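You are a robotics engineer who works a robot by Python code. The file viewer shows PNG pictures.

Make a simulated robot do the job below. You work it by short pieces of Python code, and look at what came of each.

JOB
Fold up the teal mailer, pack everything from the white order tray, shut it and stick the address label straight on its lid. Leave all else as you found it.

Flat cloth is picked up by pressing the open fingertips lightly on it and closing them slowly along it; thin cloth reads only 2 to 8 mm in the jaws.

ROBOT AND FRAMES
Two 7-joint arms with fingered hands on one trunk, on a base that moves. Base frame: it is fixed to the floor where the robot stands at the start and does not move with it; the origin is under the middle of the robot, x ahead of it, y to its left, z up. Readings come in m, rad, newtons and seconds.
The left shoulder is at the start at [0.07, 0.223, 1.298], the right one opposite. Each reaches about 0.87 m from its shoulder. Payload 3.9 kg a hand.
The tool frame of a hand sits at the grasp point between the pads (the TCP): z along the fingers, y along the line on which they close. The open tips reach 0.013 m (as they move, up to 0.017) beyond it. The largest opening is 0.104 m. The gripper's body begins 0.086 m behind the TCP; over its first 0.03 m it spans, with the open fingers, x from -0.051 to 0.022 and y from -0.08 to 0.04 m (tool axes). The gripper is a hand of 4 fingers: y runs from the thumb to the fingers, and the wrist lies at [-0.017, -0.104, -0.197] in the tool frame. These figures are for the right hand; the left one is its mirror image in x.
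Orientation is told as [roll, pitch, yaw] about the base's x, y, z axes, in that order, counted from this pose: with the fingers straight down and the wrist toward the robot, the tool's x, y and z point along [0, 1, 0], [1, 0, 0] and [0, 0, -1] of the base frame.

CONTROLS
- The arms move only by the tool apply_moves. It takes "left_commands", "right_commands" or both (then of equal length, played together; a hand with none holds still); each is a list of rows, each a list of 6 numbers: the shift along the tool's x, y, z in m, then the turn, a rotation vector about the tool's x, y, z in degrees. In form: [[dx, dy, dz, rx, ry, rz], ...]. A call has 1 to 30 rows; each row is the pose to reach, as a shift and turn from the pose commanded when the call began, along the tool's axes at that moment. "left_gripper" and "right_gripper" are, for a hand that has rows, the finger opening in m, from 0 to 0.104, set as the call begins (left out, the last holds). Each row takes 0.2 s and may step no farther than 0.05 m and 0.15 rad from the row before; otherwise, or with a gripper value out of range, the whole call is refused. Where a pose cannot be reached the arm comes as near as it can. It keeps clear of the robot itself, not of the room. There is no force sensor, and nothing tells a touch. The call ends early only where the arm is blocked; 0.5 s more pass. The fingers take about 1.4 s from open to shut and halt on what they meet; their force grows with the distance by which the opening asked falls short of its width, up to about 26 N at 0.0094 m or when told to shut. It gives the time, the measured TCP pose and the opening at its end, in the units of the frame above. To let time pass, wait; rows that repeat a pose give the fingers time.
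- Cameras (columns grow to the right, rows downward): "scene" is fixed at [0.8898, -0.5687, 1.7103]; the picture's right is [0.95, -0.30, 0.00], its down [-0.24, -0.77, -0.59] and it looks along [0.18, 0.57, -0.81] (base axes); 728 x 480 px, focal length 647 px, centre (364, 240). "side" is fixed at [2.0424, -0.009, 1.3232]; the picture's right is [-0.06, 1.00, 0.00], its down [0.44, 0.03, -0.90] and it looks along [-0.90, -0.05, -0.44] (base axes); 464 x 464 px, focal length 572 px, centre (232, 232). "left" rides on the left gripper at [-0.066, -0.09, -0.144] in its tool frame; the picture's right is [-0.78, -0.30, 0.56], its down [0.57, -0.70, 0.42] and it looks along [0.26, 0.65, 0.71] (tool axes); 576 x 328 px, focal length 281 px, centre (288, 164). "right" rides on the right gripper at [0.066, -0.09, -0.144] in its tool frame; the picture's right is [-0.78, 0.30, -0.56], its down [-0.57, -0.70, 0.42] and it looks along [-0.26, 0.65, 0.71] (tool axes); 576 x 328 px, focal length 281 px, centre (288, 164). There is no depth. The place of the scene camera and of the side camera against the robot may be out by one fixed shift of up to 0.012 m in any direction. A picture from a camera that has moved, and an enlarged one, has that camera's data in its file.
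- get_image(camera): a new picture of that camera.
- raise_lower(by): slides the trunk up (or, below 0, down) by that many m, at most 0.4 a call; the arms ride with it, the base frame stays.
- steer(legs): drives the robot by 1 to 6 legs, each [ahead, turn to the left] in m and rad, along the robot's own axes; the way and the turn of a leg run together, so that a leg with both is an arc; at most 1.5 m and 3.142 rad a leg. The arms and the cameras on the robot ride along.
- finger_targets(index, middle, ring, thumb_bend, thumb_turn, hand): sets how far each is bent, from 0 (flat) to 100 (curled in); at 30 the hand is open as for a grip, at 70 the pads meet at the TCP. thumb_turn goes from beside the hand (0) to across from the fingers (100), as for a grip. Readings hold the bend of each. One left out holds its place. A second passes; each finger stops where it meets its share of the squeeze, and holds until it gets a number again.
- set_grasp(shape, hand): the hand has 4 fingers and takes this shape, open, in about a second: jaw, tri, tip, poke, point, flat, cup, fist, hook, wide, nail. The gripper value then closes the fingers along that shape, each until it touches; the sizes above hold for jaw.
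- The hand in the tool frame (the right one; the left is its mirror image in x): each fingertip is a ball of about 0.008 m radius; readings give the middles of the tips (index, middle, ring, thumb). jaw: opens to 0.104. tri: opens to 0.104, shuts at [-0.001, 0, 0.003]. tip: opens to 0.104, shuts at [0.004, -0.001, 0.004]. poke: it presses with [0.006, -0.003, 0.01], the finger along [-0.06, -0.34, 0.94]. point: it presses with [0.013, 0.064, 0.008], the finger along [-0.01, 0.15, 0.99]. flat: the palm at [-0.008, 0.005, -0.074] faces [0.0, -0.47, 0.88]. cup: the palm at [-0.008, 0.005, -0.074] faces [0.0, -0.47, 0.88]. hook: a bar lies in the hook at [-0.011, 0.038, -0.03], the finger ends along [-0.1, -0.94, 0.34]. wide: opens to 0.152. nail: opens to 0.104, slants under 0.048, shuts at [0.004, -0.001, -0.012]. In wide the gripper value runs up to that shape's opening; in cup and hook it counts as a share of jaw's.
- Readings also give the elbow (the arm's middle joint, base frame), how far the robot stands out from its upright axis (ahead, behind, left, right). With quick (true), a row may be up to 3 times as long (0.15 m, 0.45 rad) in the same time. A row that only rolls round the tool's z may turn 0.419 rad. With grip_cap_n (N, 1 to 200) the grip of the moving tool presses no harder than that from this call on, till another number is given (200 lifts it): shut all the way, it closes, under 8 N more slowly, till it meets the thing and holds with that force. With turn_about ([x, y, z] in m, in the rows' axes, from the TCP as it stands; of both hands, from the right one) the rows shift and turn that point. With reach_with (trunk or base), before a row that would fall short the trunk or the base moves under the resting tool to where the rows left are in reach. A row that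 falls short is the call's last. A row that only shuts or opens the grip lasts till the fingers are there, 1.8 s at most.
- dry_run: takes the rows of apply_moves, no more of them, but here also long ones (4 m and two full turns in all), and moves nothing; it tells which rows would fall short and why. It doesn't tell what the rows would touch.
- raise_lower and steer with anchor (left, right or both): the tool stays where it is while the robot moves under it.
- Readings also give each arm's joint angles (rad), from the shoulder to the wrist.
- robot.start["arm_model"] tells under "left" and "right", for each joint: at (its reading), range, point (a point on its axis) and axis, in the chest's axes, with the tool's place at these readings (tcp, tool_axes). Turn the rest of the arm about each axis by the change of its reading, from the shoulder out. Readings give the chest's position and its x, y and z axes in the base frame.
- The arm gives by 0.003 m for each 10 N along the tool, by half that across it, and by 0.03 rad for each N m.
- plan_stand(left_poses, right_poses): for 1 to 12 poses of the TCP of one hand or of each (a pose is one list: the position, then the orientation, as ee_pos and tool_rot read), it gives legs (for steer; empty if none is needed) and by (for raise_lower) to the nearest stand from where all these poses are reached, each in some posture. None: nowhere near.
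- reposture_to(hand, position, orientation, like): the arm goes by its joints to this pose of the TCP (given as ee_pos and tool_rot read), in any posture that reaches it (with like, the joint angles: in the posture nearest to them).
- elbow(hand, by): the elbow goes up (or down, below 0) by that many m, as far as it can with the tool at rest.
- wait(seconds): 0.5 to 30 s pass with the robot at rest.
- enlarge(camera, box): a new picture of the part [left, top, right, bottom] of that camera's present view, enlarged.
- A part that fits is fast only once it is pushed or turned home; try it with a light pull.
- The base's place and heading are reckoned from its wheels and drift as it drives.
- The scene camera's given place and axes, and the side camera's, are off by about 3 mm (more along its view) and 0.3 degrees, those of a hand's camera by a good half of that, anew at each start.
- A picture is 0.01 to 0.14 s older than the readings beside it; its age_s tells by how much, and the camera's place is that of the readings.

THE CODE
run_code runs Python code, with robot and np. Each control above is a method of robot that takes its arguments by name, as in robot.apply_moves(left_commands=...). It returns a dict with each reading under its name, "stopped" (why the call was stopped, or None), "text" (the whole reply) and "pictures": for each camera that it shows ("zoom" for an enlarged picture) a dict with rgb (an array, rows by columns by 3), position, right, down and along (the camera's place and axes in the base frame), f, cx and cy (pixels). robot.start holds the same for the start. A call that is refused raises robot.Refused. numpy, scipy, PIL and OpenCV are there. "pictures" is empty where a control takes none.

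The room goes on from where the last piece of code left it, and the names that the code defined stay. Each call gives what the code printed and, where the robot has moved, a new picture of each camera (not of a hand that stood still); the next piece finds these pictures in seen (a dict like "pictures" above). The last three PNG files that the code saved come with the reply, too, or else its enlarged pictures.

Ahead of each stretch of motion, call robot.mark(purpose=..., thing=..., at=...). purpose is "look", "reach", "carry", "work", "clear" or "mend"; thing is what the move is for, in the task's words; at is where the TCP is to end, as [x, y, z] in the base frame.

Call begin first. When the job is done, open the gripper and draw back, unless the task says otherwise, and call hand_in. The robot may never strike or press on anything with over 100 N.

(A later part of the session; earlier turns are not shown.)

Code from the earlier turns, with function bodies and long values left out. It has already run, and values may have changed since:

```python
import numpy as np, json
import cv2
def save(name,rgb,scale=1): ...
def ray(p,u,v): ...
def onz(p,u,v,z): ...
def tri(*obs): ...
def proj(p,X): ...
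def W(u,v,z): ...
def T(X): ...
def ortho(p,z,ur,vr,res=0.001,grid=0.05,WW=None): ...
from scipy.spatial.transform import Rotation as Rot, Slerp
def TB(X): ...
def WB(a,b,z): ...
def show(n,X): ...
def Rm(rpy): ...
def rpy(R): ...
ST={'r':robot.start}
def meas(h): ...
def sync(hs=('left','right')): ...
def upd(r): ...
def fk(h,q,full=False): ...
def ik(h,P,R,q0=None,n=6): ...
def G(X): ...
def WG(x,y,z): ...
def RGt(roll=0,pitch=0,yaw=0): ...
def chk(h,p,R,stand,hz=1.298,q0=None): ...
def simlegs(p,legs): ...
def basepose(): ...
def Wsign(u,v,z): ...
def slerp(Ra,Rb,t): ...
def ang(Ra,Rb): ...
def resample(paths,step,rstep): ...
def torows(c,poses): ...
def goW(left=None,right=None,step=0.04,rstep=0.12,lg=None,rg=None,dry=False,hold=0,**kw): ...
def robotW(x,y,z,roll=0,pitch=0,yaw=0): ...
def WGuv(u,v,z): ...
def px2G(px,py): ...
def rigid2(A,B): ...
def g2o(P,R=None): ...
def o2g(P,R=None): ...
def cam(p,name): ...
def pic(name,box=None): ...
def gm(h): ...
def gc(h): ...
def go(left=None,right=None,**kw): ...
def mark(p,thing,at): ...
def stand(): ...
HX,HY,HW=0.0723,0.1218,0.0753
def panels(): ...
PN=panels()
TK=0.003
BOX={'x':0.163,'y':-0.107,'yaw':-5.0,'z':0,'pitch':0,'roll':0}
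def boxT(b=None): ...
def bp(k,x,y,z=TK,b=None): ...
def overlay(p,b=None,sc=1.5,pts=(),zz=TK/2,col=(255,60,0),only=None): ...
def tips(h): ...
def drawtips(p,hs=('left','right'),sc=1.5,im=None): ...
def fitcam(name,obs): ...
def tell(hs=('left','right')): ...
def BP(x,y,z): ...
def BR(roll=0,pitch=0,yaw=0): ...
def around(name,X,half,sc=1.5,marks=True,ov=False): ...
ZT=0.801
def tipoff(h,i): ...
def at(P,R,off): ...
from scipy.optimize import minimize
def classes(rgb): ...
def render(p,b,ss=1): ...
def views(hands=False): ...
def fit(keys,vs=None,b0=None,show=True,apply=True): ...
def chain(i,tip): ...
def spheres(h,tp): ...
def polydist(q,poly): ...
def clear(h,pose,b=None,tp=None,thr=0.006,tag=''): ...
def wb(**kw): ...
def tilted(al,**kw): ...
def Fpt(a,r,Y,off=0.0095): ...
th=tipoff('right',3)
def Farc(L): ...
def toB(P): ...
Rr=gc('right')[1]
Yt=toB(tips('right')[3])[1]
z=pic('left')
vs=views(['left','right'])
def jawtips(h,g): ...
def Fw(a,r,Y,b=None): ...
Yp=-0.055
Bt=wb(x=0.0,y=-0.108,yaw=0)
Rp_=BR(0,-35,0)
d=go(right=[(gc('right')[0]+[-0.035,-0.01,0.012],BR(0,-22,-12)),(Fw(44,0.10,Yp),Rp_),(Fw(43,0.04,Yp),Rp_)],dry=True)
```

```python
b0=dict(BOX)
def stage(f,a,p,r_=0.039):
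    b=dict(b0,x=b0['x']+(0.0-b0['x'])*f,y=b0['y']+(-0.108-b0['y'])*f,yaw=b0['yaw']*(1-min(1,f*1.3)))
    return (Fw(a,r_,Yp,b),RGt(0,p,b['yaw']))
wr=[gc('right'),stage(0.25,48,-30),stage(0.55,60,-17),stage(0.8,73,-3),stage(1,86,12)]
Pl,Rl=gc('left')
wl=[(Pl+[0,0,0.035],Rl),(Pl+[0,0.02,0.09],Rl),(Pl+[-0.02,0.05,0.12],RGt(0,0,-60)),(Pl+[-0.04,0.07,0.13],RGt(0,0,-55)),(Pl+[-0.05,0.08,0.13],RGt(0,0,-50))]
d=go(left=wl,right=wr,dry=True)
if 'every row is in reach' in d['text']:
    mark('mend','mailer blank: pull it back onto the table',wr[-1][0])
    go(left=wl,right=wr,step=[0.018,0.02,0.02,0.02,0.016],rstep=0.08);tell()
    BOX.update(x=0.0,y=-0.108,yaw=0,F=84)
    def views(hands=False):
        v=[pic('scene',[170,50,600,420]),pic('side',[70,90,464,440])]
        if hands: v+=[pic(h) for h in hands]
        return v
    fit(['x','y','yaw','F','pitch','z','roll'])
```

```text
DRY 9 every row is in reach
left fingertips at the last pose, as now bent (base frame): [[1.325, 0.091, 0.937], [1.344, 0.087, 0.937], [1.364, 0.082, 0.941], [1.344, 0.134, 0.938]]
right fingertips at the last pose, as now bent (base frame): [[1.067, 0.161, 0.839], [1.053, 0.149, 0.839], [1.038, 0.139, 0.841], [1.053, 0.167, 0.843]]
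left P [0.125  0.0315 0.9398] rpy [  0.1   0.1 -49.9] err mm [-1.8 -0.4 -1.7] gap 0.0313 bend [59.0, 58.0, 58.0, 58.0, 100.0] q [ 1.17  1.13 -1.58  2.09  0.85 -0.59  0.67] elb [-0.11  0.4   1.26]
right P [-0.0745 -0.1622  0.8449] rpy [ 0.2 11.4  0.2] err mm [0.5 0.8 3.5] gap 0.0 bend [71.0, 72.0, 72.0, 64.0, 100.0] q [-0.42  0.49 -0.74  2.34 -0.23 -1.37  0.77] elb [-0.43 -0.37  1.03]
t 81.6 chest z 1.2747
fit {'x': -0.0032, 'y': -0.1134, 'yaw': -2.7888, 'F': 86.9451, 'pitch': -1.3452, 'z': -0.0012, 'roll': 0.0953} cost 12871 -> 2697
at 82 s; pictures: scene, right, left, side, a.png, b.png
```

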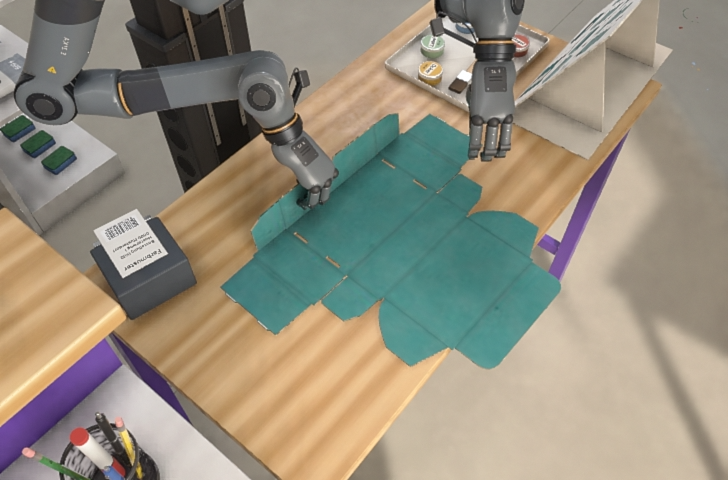

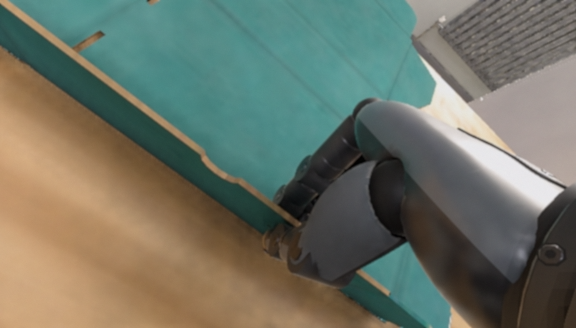

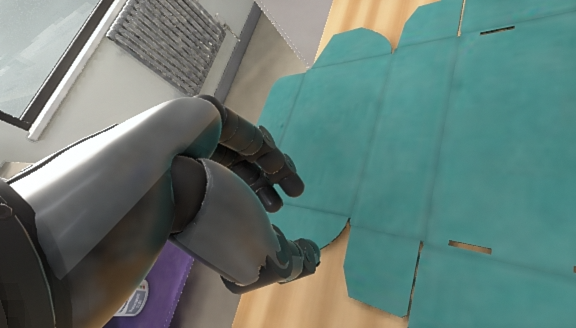

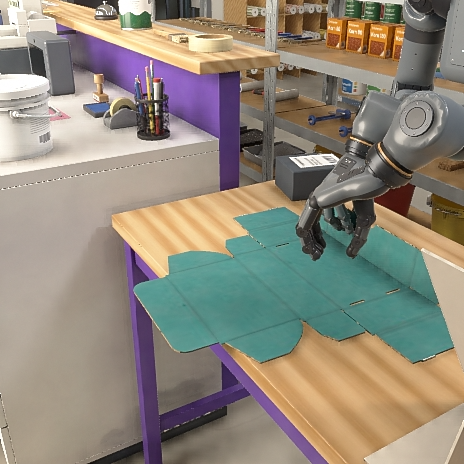

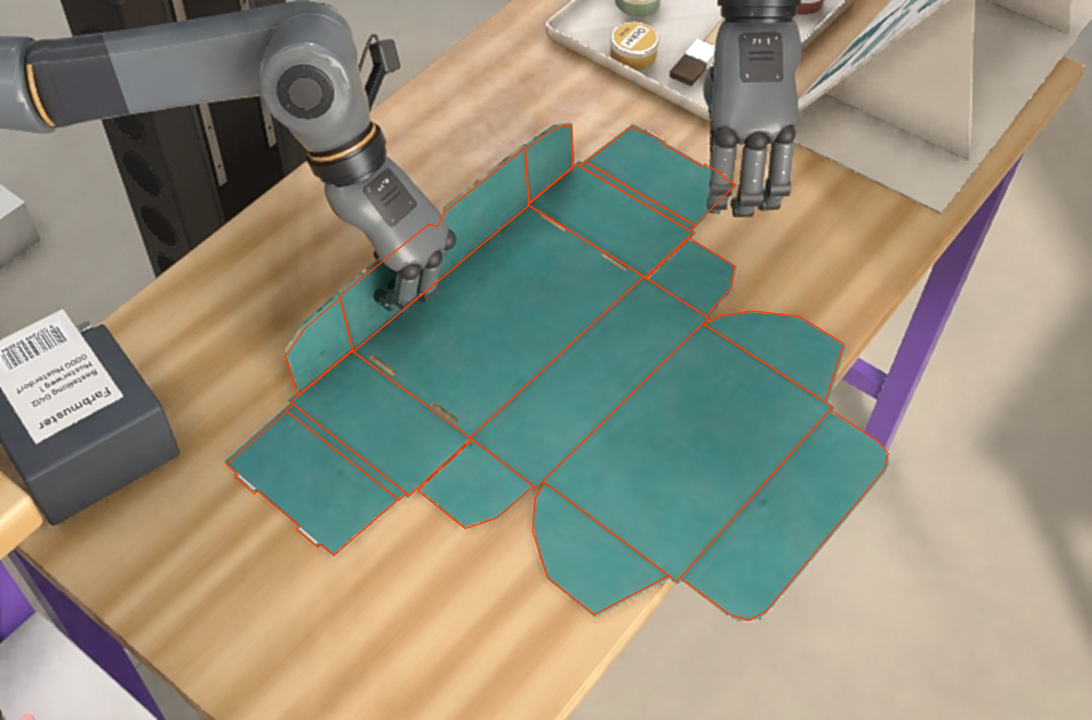

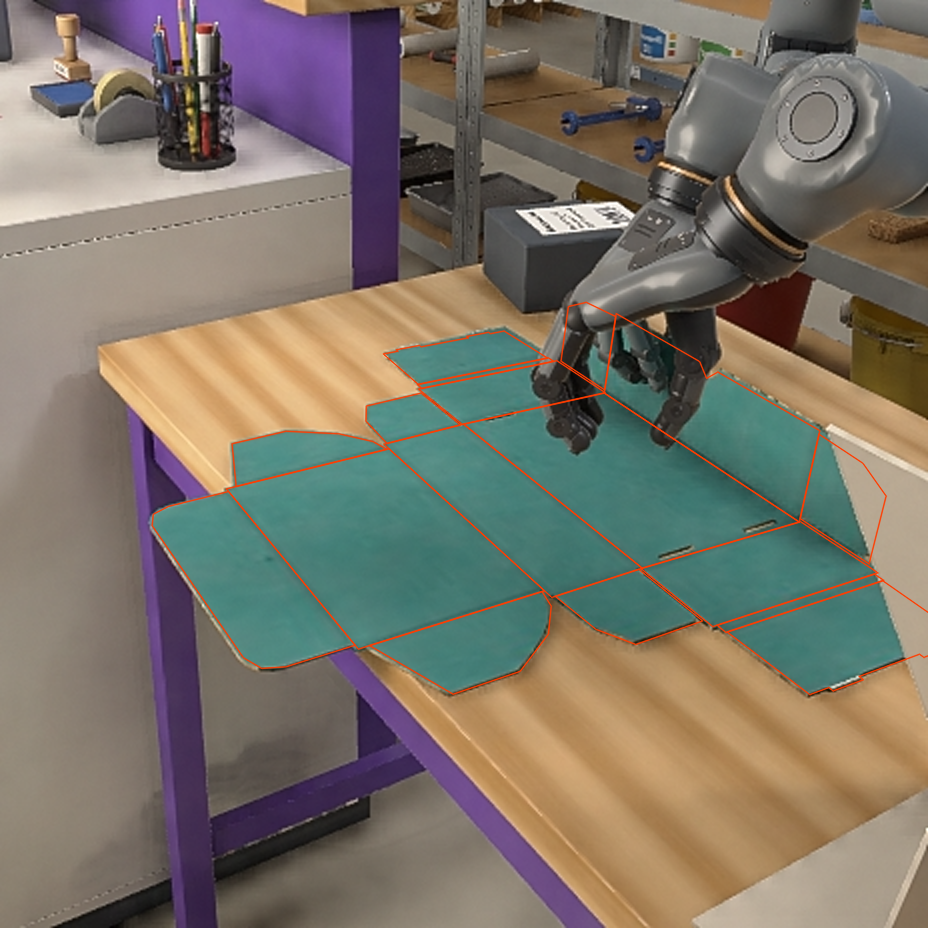

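```python
SIGNPOLY=[np.array([0.06,0.265,0.80]),np.array([0.215,0.265,1.07]),np.array([0.215,0.69,1.07]),np.array([0.255,0.69,0.80]),np.array([0.255,0.265,0.80]),np.array([0.06,0.69,0.80])]
def signmask(p):
    m=np.zeros(p['rgb'].shape[:2],np.uint8)
    if SIGNPOLY is None or min((X-p['position'])@p['along'] for X in SIGNPOLY)<0.05: return m>0
    q=np.array([proj(p,X) for X in SIGNPOLY]);cv2.fillConvexPoly(m,cv2.convexHull(np.clip(q,-4000,4000).astype(np.int32)),1);return cv2.dilate(m,np.ones((9,9),np.uint8))>0
def fit(keys,vs=None,b0=None,show=True,apply=True):
    vs=vs or views();b0=dict(b0 or BOX);cl=[]
    for p in vs:
        t,g=classes(p['rgb']);cl.append((t,g&~signmask(p)))
    sc=np.array([0.003 if k in('x','y','z') else (0.7 if k in('yaw','pitch','roll') else 3.0) for k in keys])
    def mk(x):
        b=dict(b0)
        for k,v in zip(keys,x*sc): b[k]=b0[k]+v
        return b
    def f(x):
        b=mk(x);c=0
        for p,(t,g) in zip(vs,cl):
            m=render(p,b);c+=((1-m)*t).sum()+(m*g).sum()
        return c+0.05*(x**2).sum()
    s=minimize(f,np.zeros(len(keys)),method='Powell',options={'xtol':0.03,'ftol':1e-4,'maxfev':1500})
    b=mk(s.x);print('fit',{k:round(float(b[k]),4) for k in keys},'cost',round(f(np.zeros(len(keys)))),'->',round(float(s.fun)))
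    if apply: BOX.update(b)
    if show:
        for p,n in zip(vs[:2],'ab'): save(n+'.png',overlay(p,b,sc=1.5 if n=='a' else 2))
    return b
BOX.update(pitch=0,roll=0,z=0);fit(['x','y','yaw','F'],show=False)
Bt=wb(x=0.0,y=-0.108,yaw=0)
wr=[(Fw(a,0.0405,Yp,Bt),RGt(0,a-75,1)) for a in(96,106,115,122)]
d=go(right=wr,dry=True)
```

```text
fit {'x': -0.0047, 'y': -0.1122, 'yaw': -2.668, 'F': 88.234} cost 2378 -> 2103
DRY 6 every row is in reach
right fingertips at the last pose, as now bent (base frame): [[1.08, 0.143, 0.835], [1.066, 0.132, 0.835], [1.052, 0.12, 0.838], [1.069, 0.146, 0.846]]
at 82 s; pictures: scene, side, 145_zoom.png, 146_zoom.png
```

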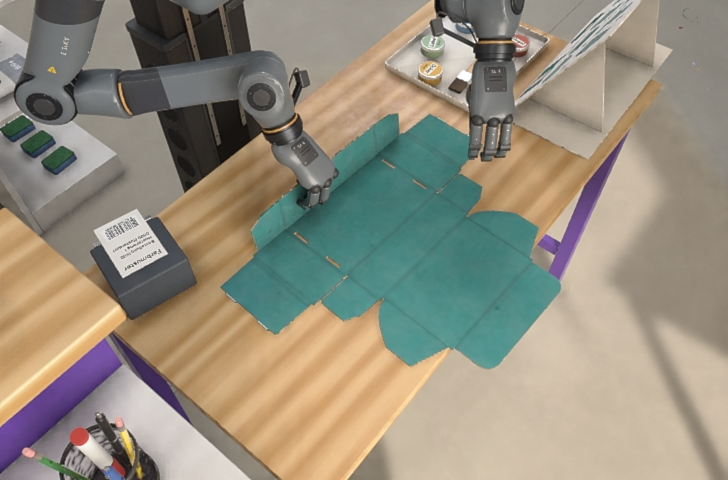

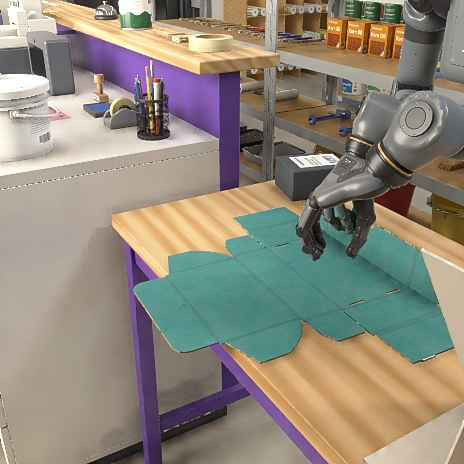

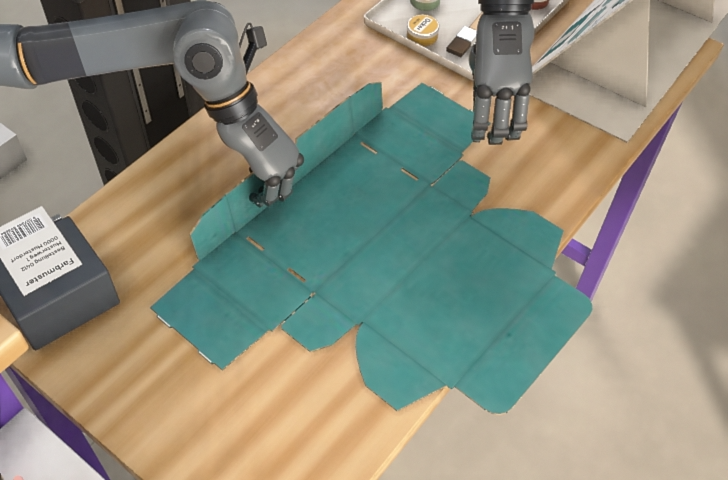

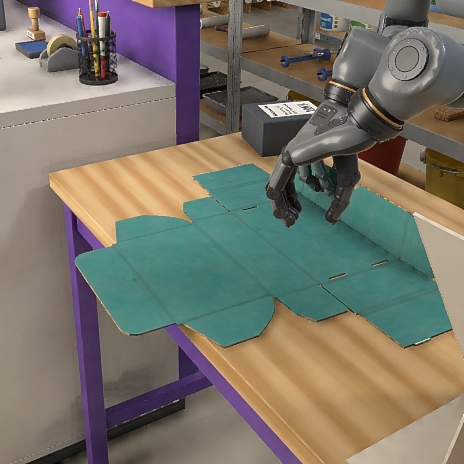

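```python
mark('work','front wall of the mailer: bend it past upright',wr[-1][0])
go(right=wr,step=0.01,rstep=0.08);tell(['right'])
BOX['F']=120;fit(['x','y','yaw','F'],views(['left']))
```

```text
right P [-0.0514 -0.1639  0.8369] rpy [ 0.2 46.8  1.5] err mm [-0.6 -0.9  0.1] gap 0.0 bend [71.0, 72.0, 72.0, 64.0, 100.0] q [-0.    0.26 -0.52  1.99  0.33 -1.98  0.62] elb [-0.3  -0.31  0.99]
t 83.6 chest z 1.2747
fit {'x': -0.0069, 'y': -0.1101, 'yaw': -2.2855, 'F': 122.4395} cost 4554 -> 3163
at 84 s; pictures: scene, right, side, a.png, b.png
```

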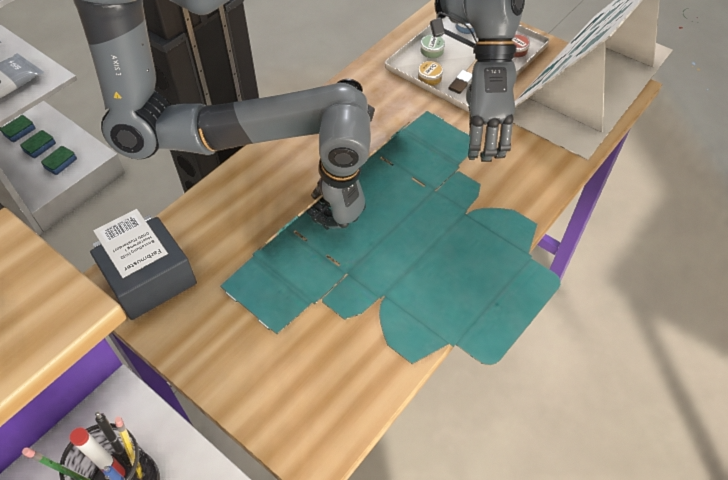

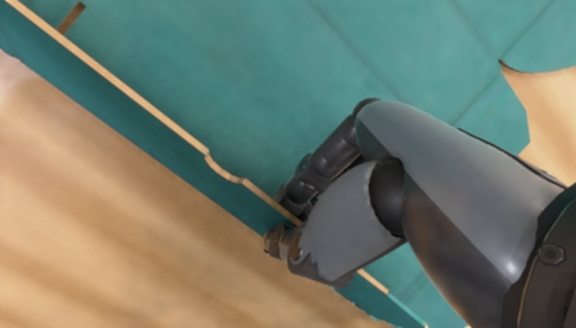

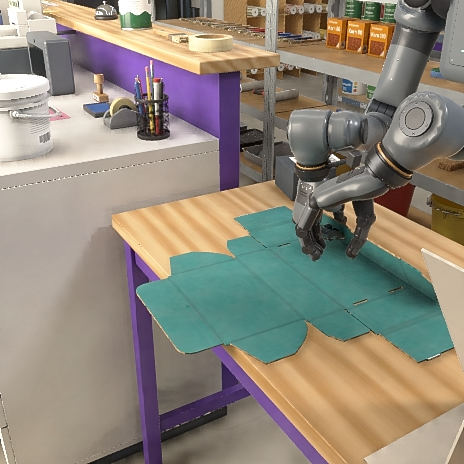

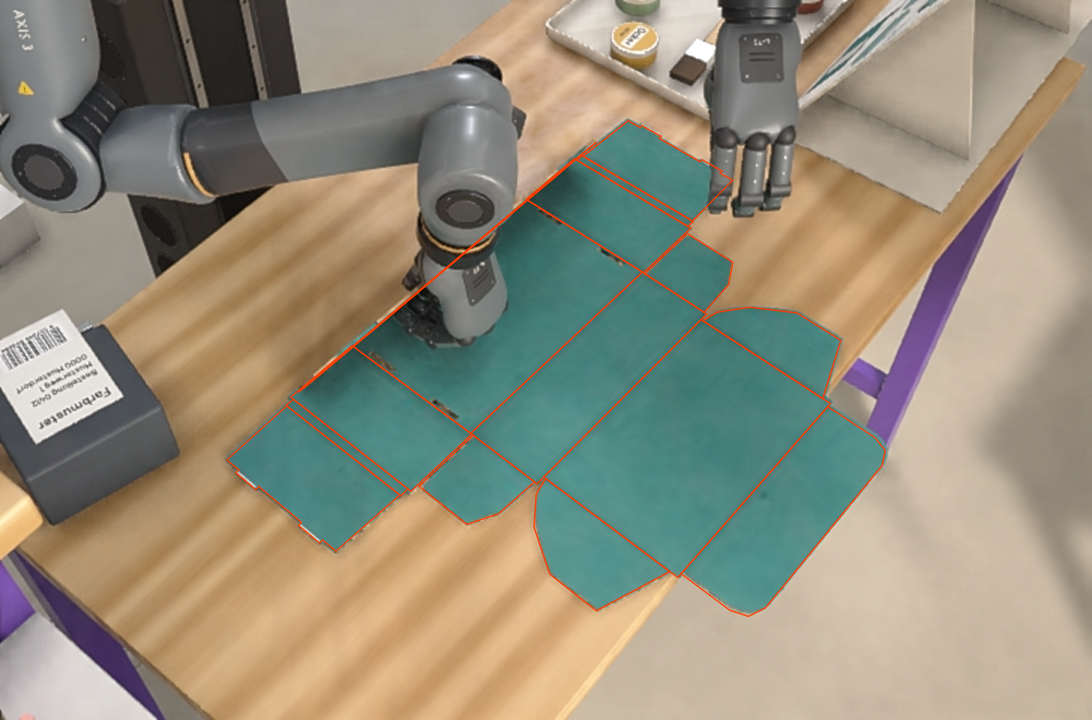

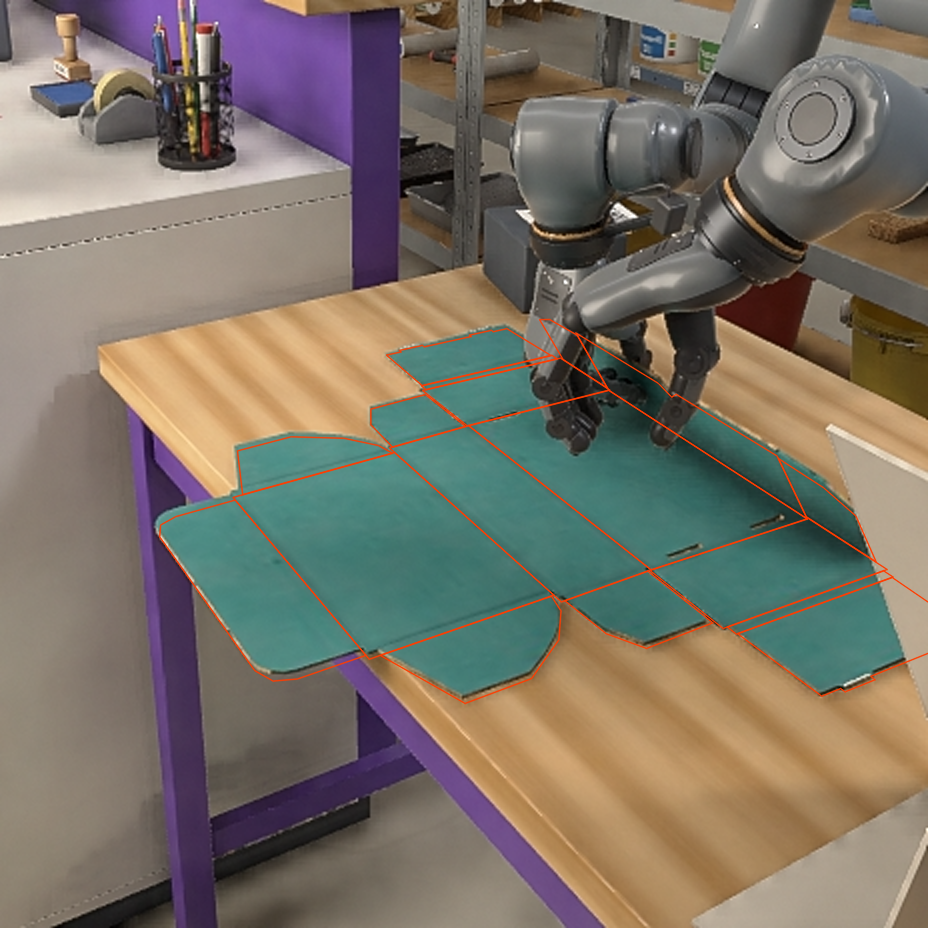

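```python
wr=[(Fw(a,0.0415,Yp,Bt),RGt(0,p,1)) for a,p in((112,34),(100,18),(90,4))]
mark('clear','front wall of the mailer',wr[-1][0]+[0,0,0.08])
go(right=wr,step=0.012,rstep=0.13)
go(right=[wr[-1]],rg=0.06);tell(['right'])
BOX['F']=88;fit(['x','y','yaw','F'],views(['left','right']))
z=pic('right');save('c.png',overlay(z,sc=2))
```

```text
right P [-0.0729 -0.1632  0.846 ] rpy [0.1 4.2 1.1] err mm [-0.6 -0.2  2. ] gap 0.0604 bend [48.0, 47.0, 47.0, 46.0, 100.0] q [-0.5   0.52 -0.76  2.33 -0.38 -1.2   0.81] elb [-0.45 -0.38  1.04]
t 87.2 chest z 1.2748
fit {'x': 0.0048, 'y': -0.1102, 'yaw': 0.0128, 'F': 62.5147} cost 15458 -> 4325
at 87 s; pictures: scene, right, side, a.png, b.png, c.png
```

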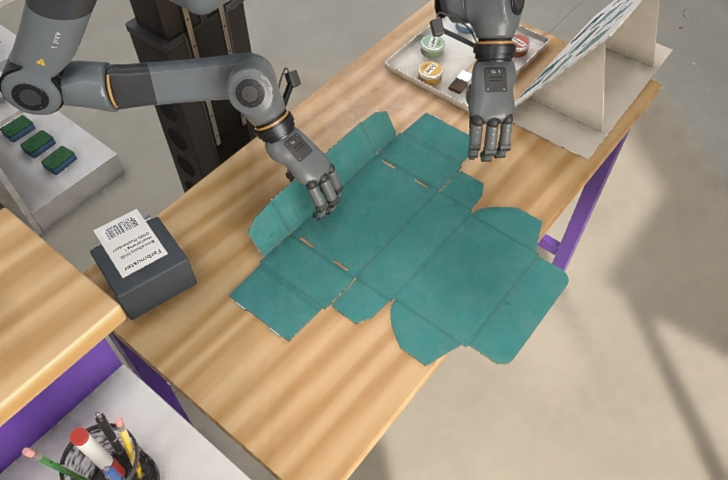

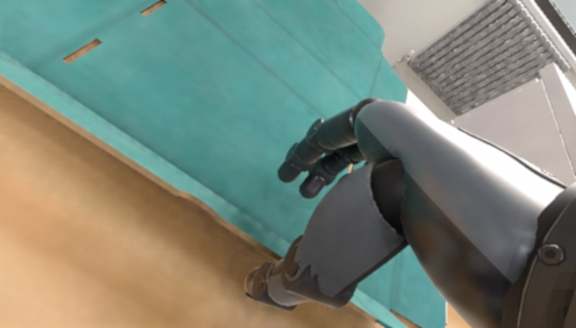

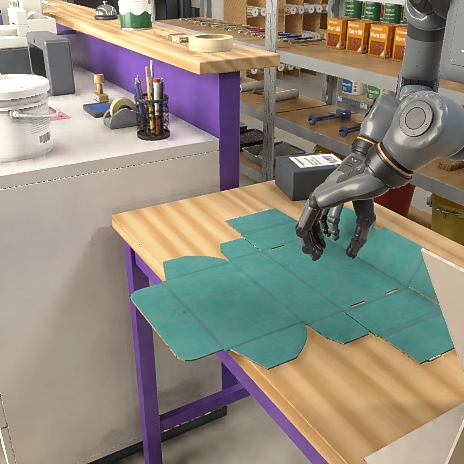

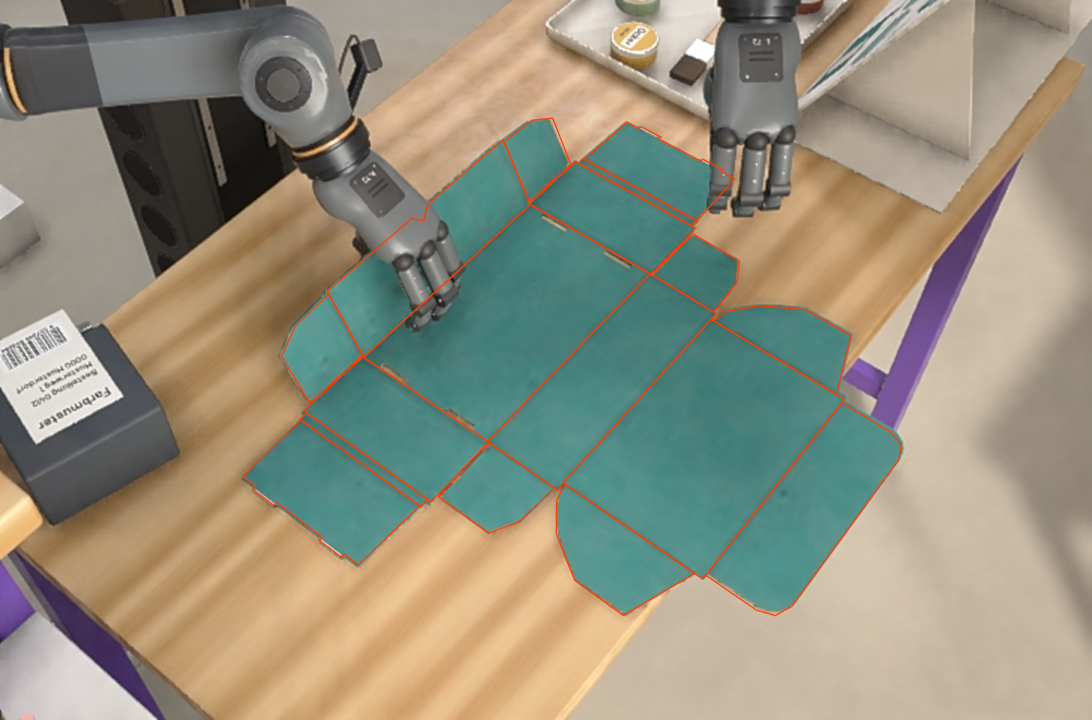

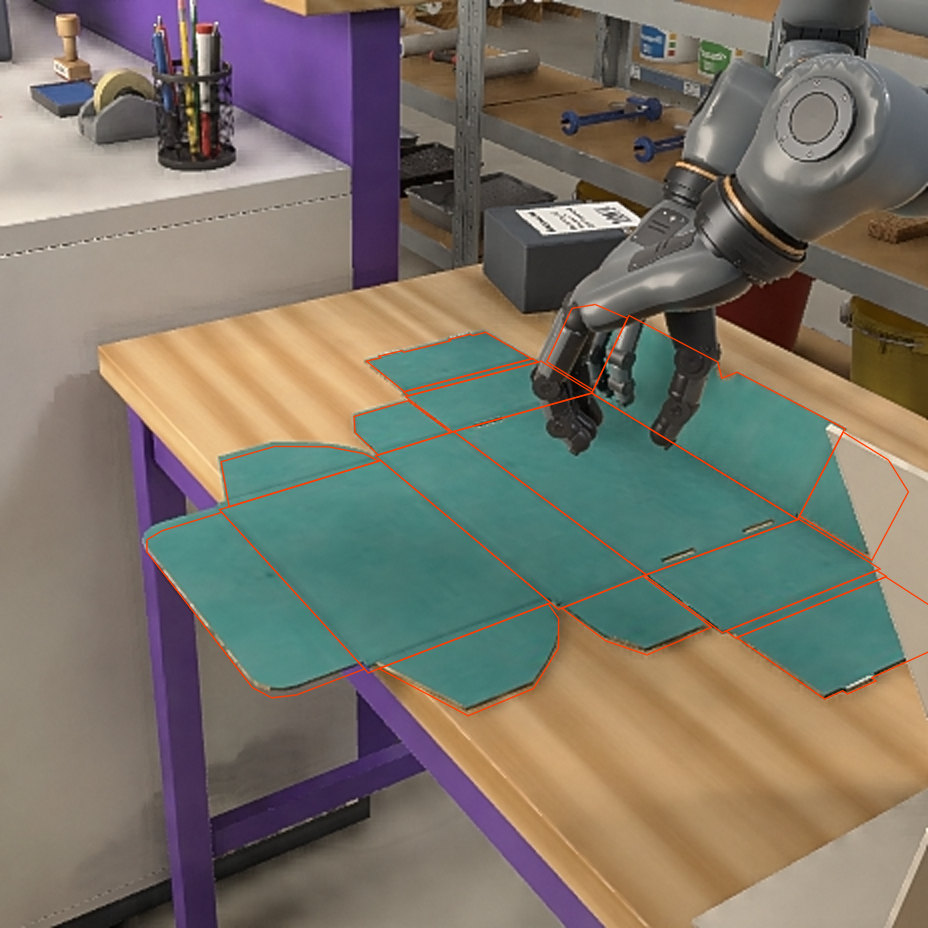

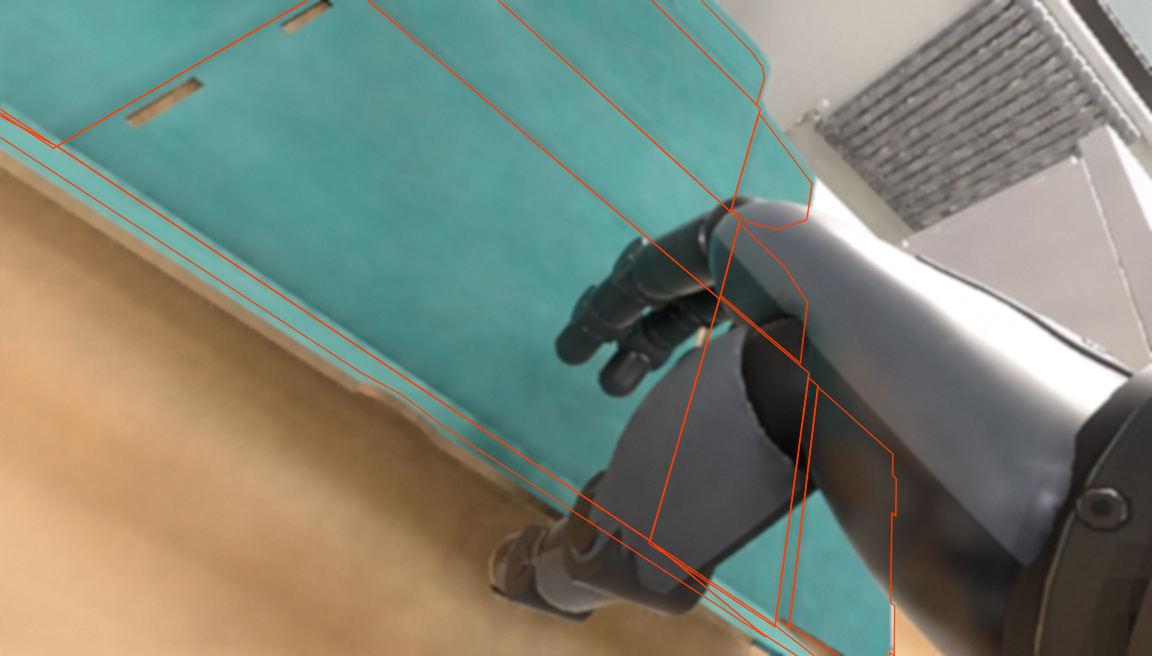

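```python
BOX['B']=1;fit(['x','y','yaw','F','B','lid'],views(['left','right']),show=False)
mark('reach','back wall of the mailer',BP(0.1,0.2,0.1))
r=upd(robot.set_grasp(shape='cup',hand='left'));print(r['left_fingertips'],r['left_bend'],r['left_finger_gap'])
z,im=around('side',gm('left')[0]+[-0.0,0.0,0.07],0.14,2);save('a.png',im)
z,im=around('scene',gm('left')[0]+[0.0,0,0.07],0.14,1.5);save('b.png',im)
```

```text
fit {'x': 0.0049, 'y': -0.1102, 'yaw': 0.0167, 'F': 62.3632, 'B': -0.8185, 'lid': 1.3451} cost 4159 -> 3255
[[-0.0172, 0.0959, -0.0245], [0.0109, 0.1028, -0.0166], [0.0379, 0.0943, -0.0211], [-0.056, 0.0338, -0.0327]] [0.0, 2.0, 3.0, 76.0, 29.0] 0.0481
at 88 s; pictures: scene, left, side, a.png, b.png
```

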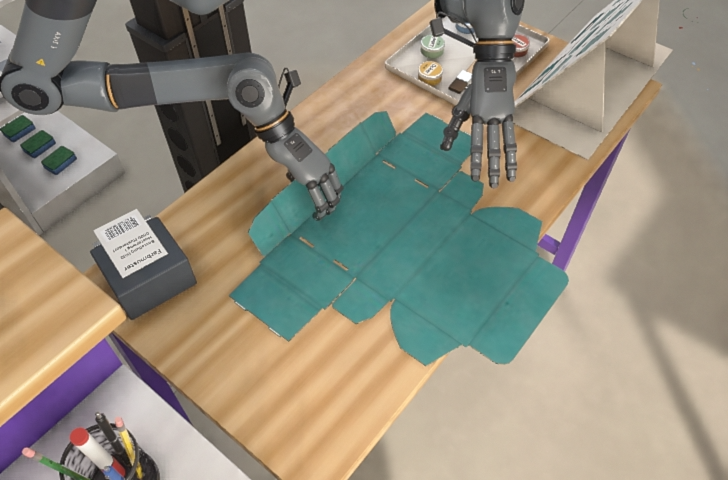

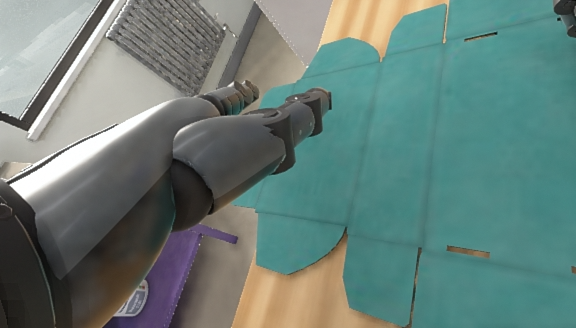

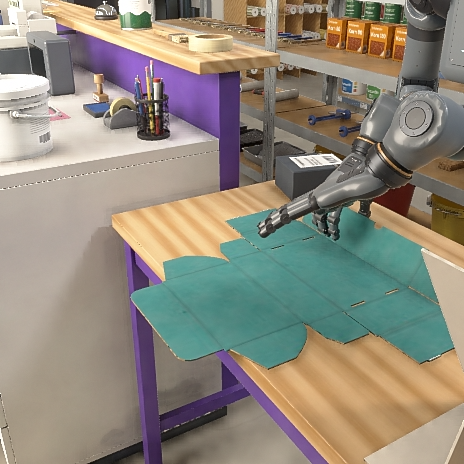

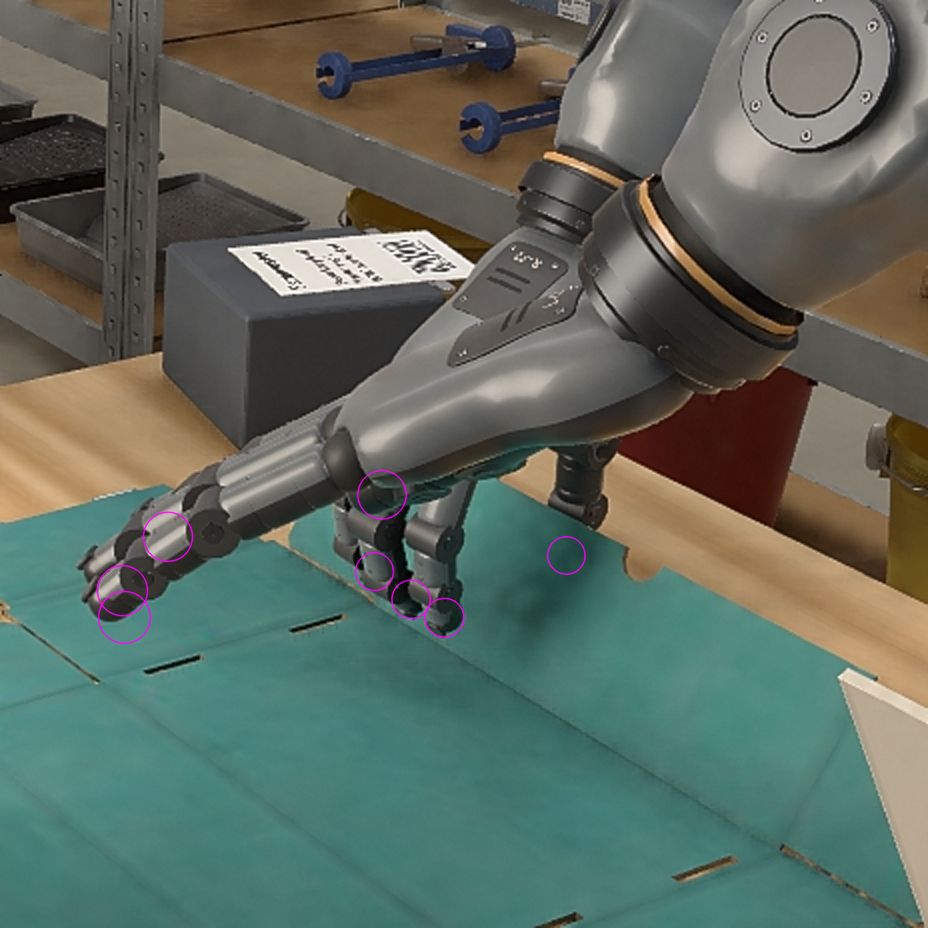

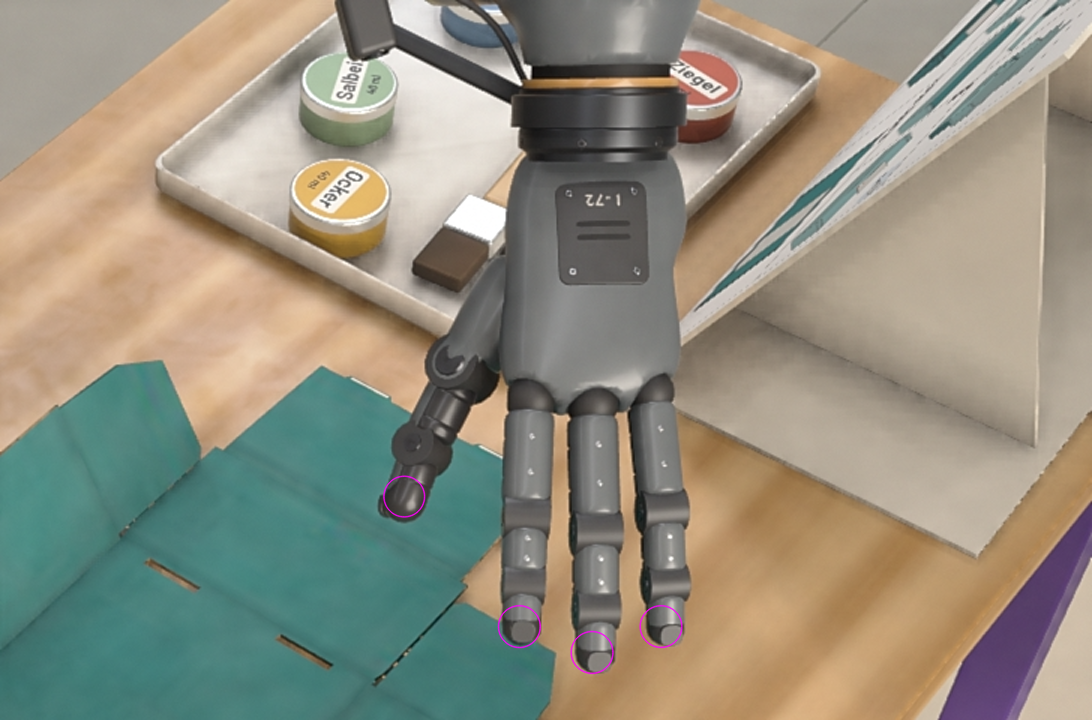

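```python
def signdist(X):
    # parked sign: leaning board, y from 0.265
    if SIGNPOLY is None: return np.full(len(X),9.)
    o=np.array([0.06,0,0.80]);u=np.array([0.5,0,0.866]);d=X-o;t=np.clip(d@u,0,0.305);dy=np.maximum(0.265-X[:,1],0)
    e=d-t[:,None]*u;return np.sqrt(e[:,0]**2+e[:,2]**2+dy**2)
def boxdist(X,lo,hi): return np.linalg.norm(np.maximum(np.maximum(np.array(lo)-X,X-np.array(hi)),0),axis=1)
def envd(X): return {'table':boxdist(X,[-0.278,-0.553,0.76],[0.278,0.555,ZT]),'sign':signdist(X),'tray':boxdist(X,[-0.215,0.21,0.8],[0.027,0.535,0.835]),'printer':boxdist(X,[-0.28,-0.53,0.8],[-0.115,-0.37,0.875]),'counter':np.minimum(boxdist(X,[-0.08,-2,0],[0.8,-0.578,0.95]),boxdist(X,[-0.185,-2,0.9],[0.045,-0.57,1.115]))}
def dists(h,pose,b=None,tp=None,sp=None):
    n,c,r=sp or spheres(h,tp if tp is not None else ST['r'][h+'_fingertips']);X=pose[0]+c@pose[1].T;Tm=boxT(b)
    ds={k:polydist((X-Tm[k][:3,3])@Tm[k][:3,:3],PN[k][2])-r for k in PN}
    ds.update({k:v-r for k,v in envd(X).items()});return n,ds
def clear(h,pose,b=None,tp=None,thr=0.006,tag=''):
    n,ds=dists(h,pose,b,tp);res={}
    for k,d in ds.items():
        for nn,v in zip(n,d):
            if v<thr: res[(k,nn)]=min(res.get((k,nn),9),v)
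    print(tag,h,' '.join('%s/%s:%.0f'%(k[0],k[1],v*1000) for k,v in res.items()));return res
def handgap(pl,pr,tl=None,tr=None):
    a=spheres('left',tl if tl is not None else ST['r']['left_fingertips']);b=spheres('right',tr if tr is not None else ST['r']['right_fingertips'])
    A_=pl[0]+a[1]@pl[1].T;B_=pr[0]+b[1]@pr[1].T;d=np.linalg.norm(A_[:,None]-B_[None],axis=2)-a[2][:,None]-b[2][None]
    i,j=np.unravel_index(d.argmin(),d.shape);return round(float(d.min()),3),a[0][i],b[0][j]
def tiltF(al,**kw):
    a=np.radians(al);return wb(pitch=-al,z=HX*np.sin(a),x=BOX['x']-HX*(1-np.cos(a)),**kw)
def lifter(b,r,Y,psi,chi,tipm,gap=0.0,rol=0):
    M=boxT(b)['B'];rh,yy,n=M[:3,0],M[:3,1],M[:3,2];p=np.radians(psi)
    z=-yy*np.cos(p)+n*np.sin(p);y=-n*np.cos(p)-yy*np.sin(p);R=np.c_[np.cross(y,z),y,z]
    R=Rot.from_rotvec(-n*np.radians(chi)).as_matrix()@R
    R=Rot.from_rotvec(R[:,2]*np.radians(rol)).as_matrix()@R
    return at(bp('B',HX+r,Y,-0.008-gap,b),R,tipm)
tpl=[[-0.0125,0.053,0.003],[0.011,0.027,0.004],[0.032,0.027,0.0],[-0.056,0.0338,-0.0327]];tm=np.array(tpl[1])
BOX.update(B=0,lid=0)
q=None
for tag,b,Y,psi,chi,gap in(('pre',tiltF(30,F=48),0.215,22,10,0.012),('in',tiltF(30,F=48),0.098,22,10,0.008),('60',wb(B=60),0.098,22,20,0),('90',wb(B=90),0.098,25,20,0),('120',wb(B=120),0.098,35,15,0),('150',wb(B=150),0.098,55,5,0),('175',wb(B=175,lid=-25),0.098,70,0,0)):
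    P=lifter(b,0.068,Y,psi,chi,tm,gap);clear('left',P,b,tpl,0.006,tag);print('   z',P[1][:,2],'wrist',P[0]+P[1]@[0.017,-0.104,-0.197]);q=chk('left',P[0],P[1],stand(),1.274,q0=q if q is not None else [0.6,0.4,-0.6,1.6,0.7,-1.1,-2.0])
```

```text
pre left sign/palm:-5 sign/wrist:-37 sign/cam:-2
   z [-0.3265 -0.9132  0.2439] wrist [0.1338 0.3377 0.9474]
left [0.126 0.117 0.917] err 0.0001 q [ 0.67  0.94 -1.37  1.05 -0.19  1.18 -2.82] elbow [-0.15  0.39  1.14] reach 0.573
in left dL/th1:-11 dL/th2:-9 sign/wrist:-1
   z [-0.3265 -0.9132  0.2439] wrist [0.1318 0.2207 0.9509]
left [ 0.124 -0.     0.92 ] err 0.0000 q [ 0.71  0.83 -1.38  1.2  -0.24  0.92 -2.74] elbow [-0.13  0.36  1.13] reach 0.551
60 left B/midT:-0 B/ringT:1 lid/midT:3 lid/th2:5 lid/th3:6 dL/th1:-10 dL/th2:-11 dL/th3:3
   z [-0.4827 -0.8714 -0.0873] wrist [0.1168 0.2111 0.9446]
left [ 0.107 -0.003  0.881] err 0.0001 q [ 0.42  0.65 -0.83  1.13 -0.93  0.97 -2.97] elbow [-0.18  0.33  1.06] reach 0.544
90 left B/midT:-0 B/ringT:2 lid/midT:3 dL/th1:-13 dL/th2:-11 dL/th3:5
   z [-0.4224 -0.8518 -0.31  ] wrist [0.0528 0.213  0.9461]
left [ 0.064 -0.002  0.886] err 0.0001 q [ 1.3   0.86 -2.12  1.42 -2.31 -0.75 -1.16] elbow [-0.06  0.34  1.25] reach 0.494
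120 left B/midT:-0 B/ringT:2 lid/midT:3 dL/th1:-3 dL/th2:-1
   z [-0.3905 -0.7914 -0.4704] wrist [0.0301 0.2209 0.9189]
left [0.026 0.003 0.87 ] err 0.0000 q [ 1.16  0.89 -2.01  1.41 -2.41 -0.86 -1.66] elbow [-0.08  0.35  1.22] reach 0.498
150 left B/midT:-0 B/ringT:3 lid/midT:3
   z [-0.3661 -0.5715 -0.7344] wrist [0.0561 0.2101 0.929 ]
left [0.006 0.011 0.841] err 0.0000 q [ 1.24  0.83 -2.05  1.4  -2.68 -0.87 -1.96] elbow [-0.06  0.33  1.23] reach 0.508
175 left base/midT:6 B/midT:0 B/ringT:4 lid/idxT:1 lid/midT:3
   z [-0.0818 -0.342  -0.9361] wrist [0.0287 0.1796 0.9609]
left [-0.001  0.015  0.813] err 0.0000 q [ 1.34  0.87 -2.08  1.63 -2.81 -0.5  -2.28] elbow [-0.05  0.33  1.26] reach 0.467
at 88 s; pictures: none, as the robot has not moved
```

```python
def Ry(a): return Rot.from_euler('y',a,degrees=True).as_matrix()
def Rz(a): return Rot.from_euler('z',a,degrees=True).as_matrix()
def Rx(a): return Rot.from_euler('x',a,degrees=True).as_matrix()
def pusher(h,b,r,Y,rho,pit,dy,tip,gap=0.0):
    s=1 if h=='left' else -1
    R=Rz(b['yaw'])@Ry(rho)@RGt(0,pit,-s*(90+dy))
    return at(bp('B',HX+r,s*Y,-0.008-gap,b),R,tip)
keep=dict(BOX)
for h in('left','right'):
  for xc in(-0.035,):
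    BOX['x']=xc;tp=jawtips(h,0.104);q=None;print('-----',h,xc)
    for tag,b,Y,rho,pit,dy,gap in(('pre',tiltF(45,F=60),0.215,25,0,-10,0.012),('mid',tiltF(45,F=60),0.16,48,-10,0,0.012),('in',tiltF(45,F=60),0.108,52,-10,0,0.006),('60',wb(B=60),0.108,38,-5,0,0),('90',wb(B=90),0.108,12,-5,0,0),('120',wb(B=120),0.108,0,0,0,0),('150',wb(B=150),0.108,0,5,0,0),('174',wb(B=174,lid=-25),0.108,0,8,0,0)):
        P=pusher(h,b,0.066,Y,rho,pit,dy,tp[0],gap);clear(h,P,b,tp,0.008,tag);q=chk(h,P[0],P[1],stand(),1.274,q0=q if q is not None else [1.1,0.7,-1.6,1.5,1.3,-0.6,0.0])
BOX.update(keep)
```

```text
----- left -0.035
pre left 
left [0.058 0.165 0.938] err 0.0000 q [ 0.96  1.26 -1.2   1.78  2.15 -1.14 -0.78] elbow [-0.15  0.43  1.25] reach 0.484
mid left sign/wrist:-26
left [0.058 0.108 0.922] err 0.0000 q [ 0.91  0.87 -1.13  1.26  2.4  -1.5  -0.86] elbow [-0.1   0.36  1.18] reach 0.570
in left B/idx3:7 B/idxT:6 lid/idx2:7 lid/idx3:7 dL/idx1:8 dL/idx2:7 dL/idx3:7
left [0.053 0.056 0.926] err 0.0000 q [ 0.94  0.78 -1.14  1.25  2.41 -1.46 -0.76] elbow [-0.08  0.33  1.17] reach 0.571
60 left B/idx2:4 B/idx3:1 B/idxT:-0 lid/idx1:4 lid/idx2:1 lid/idx3:1 lid/idxT:4 eBL/idx3:7 eBL/idxT:8 dL/idx1:3 dL/idx2:1 dL/idx3:1 dL/idxT:7
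left [0.087 0.057 0.846] err 0.0000 q [ 0.95  0.63 -1.2   1.05  2.22 -1.37 -0.99] elbow [-0.07  0.29  1.15] reach 0.601
90 left B/idx2:4 B/idx3:2 B/idxT:0 lid/idx1:7 lid/idx2:2 lid/idx3:2 lid/idxT:4 eBL/idx3:8 eBL/idxT:8 dL/idx1:5 dL/idx2:3 dL/idx3:3 dL/idxT:7
left [0.058 0.057 0.864] err 0.0000 q [ 0.83  1.02 -1.2   1.8   1.91 -0.87 -0.89] elbow [-0.13  0.39  1.19] reach 0.484
120 left B/idx3:4 B/idxT:-0 lid/idx2:7 lid/idx3:4 lid/idxT:4 eBL/idxT:8 dL/idx2:8 dL/idx3:5 dL/idxT:7
left [0.024 0.057 0.867] err 0.0000 q [ 0.74  1.15 -1.25  2.13  1.44 -0.71 -0.61] elbow [-0.16  0.42  1.19] reach 0.412
150 left B/idx3:7 B/idxT:-0 lid/idx3:8 lid/idxT:4 eBL/idxT:8 dL/idxT:7
left [-0.003  0.056  0.852] err 0.0000 q [ 0.7   1.13 -1.3   2.19  1.22 -0.76 -0.44] elbow [-0.16  0.42  1.18] reach 0.395
174 left base/idxT:7 base/midT:6 B/idx3:8 B/idxT:0 B/midT:1 B/ringT:8 lid/idxT:4 eBL/idxT:8 dL/idxT:6
left [-0.015  0.056  0.83 ] err 0.0000 q [ 0.67  1.09 -1.34  2.17  1.09 -0.78 -0.37] elbow [-0.16  0.41  1.17] reach 0.397
----- right -0.035
pre right 
right [ 0.059 -0.385  0.938] err 0.0001 q [ 0.9   1.39 -1.18  1.52  2.29 -1.36 -1.14] elbow [-0.18 -0.52  1.27] reach 0.532
mid right 
right [ 0.058 -0.329  0.922] err 0.0001 q [ 0.91  0.97 -1.15  0.98  2.43 -1.77 -1.11] elbow [-0.11 -0.45  1.2 ] reach 0.605
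in right B/idx3:7 B/idxT:6 lid/idx2:7 lid/idx3:7 dR/idx1:8 dR/idx2:7 dR/idx3:7
right [ 0.053 -0.277  0.926] err 0.0000 q [ 0.92  0.95 -1.17  1.08  2.47 -1.71 -0.99] elbow [-0.1  -0.44  1.19] reach 0.593
60 right B/idx2:4 B/idx3:1 B/idxT:0 lid/idx1:4 lid/idx2:1 lid/idx3:1 lid/idxT:4 eBR/idx3:7 eBR/idxT:8 dR/idx1:3 dR/idx2:1 dR/idx3:1 dR/idxT:7
right [ 0.087 -0.277  0.846] err 0.0000 q [ 0.93  0.77 -1.2   0.87  2.28 -1.59 -1.24] elbow [-0.08 -0.4   1.17] reach 0.618
90 right B/idx2:4 B/idx3:2 B/idxT:0 lid/idx1:7 lid/idx2:2 lid/idx3:2 lid/idxT:4 eBR/idx3:8 eBR/idxT:8 dR/idx1:5 dR/idx2:3 dR/idx3:3 dR/idxT:7
right [ 0.058 -0.277  0.864] err 0.0000 q [ 0.76  1.26 -1.15  1.67  2.19 -1.04 -1.29] elbow [-0.17 -0.51  1.22] reach 0.505
120 right B/idx3:4 B/idxT:-0 lid/idx2:7 lid/idx3:4 lid/idxT:4 eBR/idxT:8 dR/idx2:8 dR/idx3:5 dR/idxT:7
right [ 0.025 -0.277  0.867] err 0.0000 q [ 0.69  1.47 -1.19  2.04  1.97 -0.74 -1.21] elbow [-0.21 -0.53  1.26] reach 0.430
150 right B/idx3:7 B/idxT:-0 lid/idx3:8 lid/idxT:4 eBR/idxT:8 dR/idxT:7
right [-0.003 -0.277  0.852] err 0.0000 q [ 0.67  1.49 -1.26  2.15  1.74 -0.68 -1.03] elbow [-0.22 -0.53  1.26] reach 0.407
174 right base/idxT:7 base/midT:6 B/idx3:8 B/idxT:0 B/midT:1 B/ringT:8 lid/idxT:4 eBR/idxT:8 dR/idxT:6
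right [-0.015 -0.276  0.83 ] err 0.0000 q [ 0.65  1.46 -1.31  2.16  1.57 -0.66 -0.91] elbow [-0.22 -0.53  1.25] reach 0.405
at 88 s; pictures: none, as the robot has not moved
```

```python
tpl=np.array(ST['r']['left_fingertips']);tm=tpl[1];tpr=jawtips('right',0.104);th=tpr[3]
RH=BR(0,5,-95);HP=lambda z:at(BP(0.052,-0.005,z),RH,tm)
def Fp2(a,pit,yw=-22,r_=0.061,Y=-0.035): return at(Fpt(a,r_,Y),BR(0,pit,yw),th)
for a,pit in((58,-30),(80,-28),(100,-25),(135,-20),(155,-18),(174,-15)):
    clear('right',Fp2(a,pit),wb(F=max(a,62)),tpr,0.005,str(a));print('  ',handgap(HP(0.011),Fp2(a,pit),None,tpr))
clear('left',HP(0.011),wb(F=135),None,0.012)
wl=[(HP(0.07)[0],BR(0,3,-80)),HP(0.025),HP(0.002)]
wr=[Fp2(56,-18,-10,Y=-0.048),Fp2(56,-30),Fp2(58,-30)]
d=go(left=wl+[wl[-1]]*3,right=wr+[Fp2(80,-28),Fp2(100,-25),Fp2(135,-20)],dry=True)
```

```text
58 right F/th2:5 F/th3:5 F/thT:4
   (0.093, 'idx2', 'idxT')
80 right F/th3:3 F/thT:-0
   (0.092, 'idx1', 'idxT')
100 right F/thT:0
   (0.087, 'mid1', 'idxT')
135 right F/thT:-0
   (0.062, 'idx2', 'thT')
155 right F/thT:-0
   (0.046, 'idxT', 'thT')
174 right F/thT:0
   (0.038, 'idxT', 'thT')
 left base/idxT:8 base/mid3:7 base/midT:0 base/ringT:7 B/ring3:11 B/ringT:5 table/idxT:11 table/mid3:10 table/midT:3 table/ringT:8
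DRY 10 every row is in reach
left fingertips at the last pose, as now bent (base frame): [[1.167, 0.105, 0.814], [1.173, 0.076, 0.808], [1.196, 0.057, 0.812], [1.198, 0.17, 0.825]]
right fingertips at the last pose, as now bent (base frame): [[1.135, 0.046, 0.883], [1.115, 0.04, 0.883], [1.094, 0.035, 0.887], [1.107, 0.113, 0.858]]
at 88 s; pictures: scene, side
```

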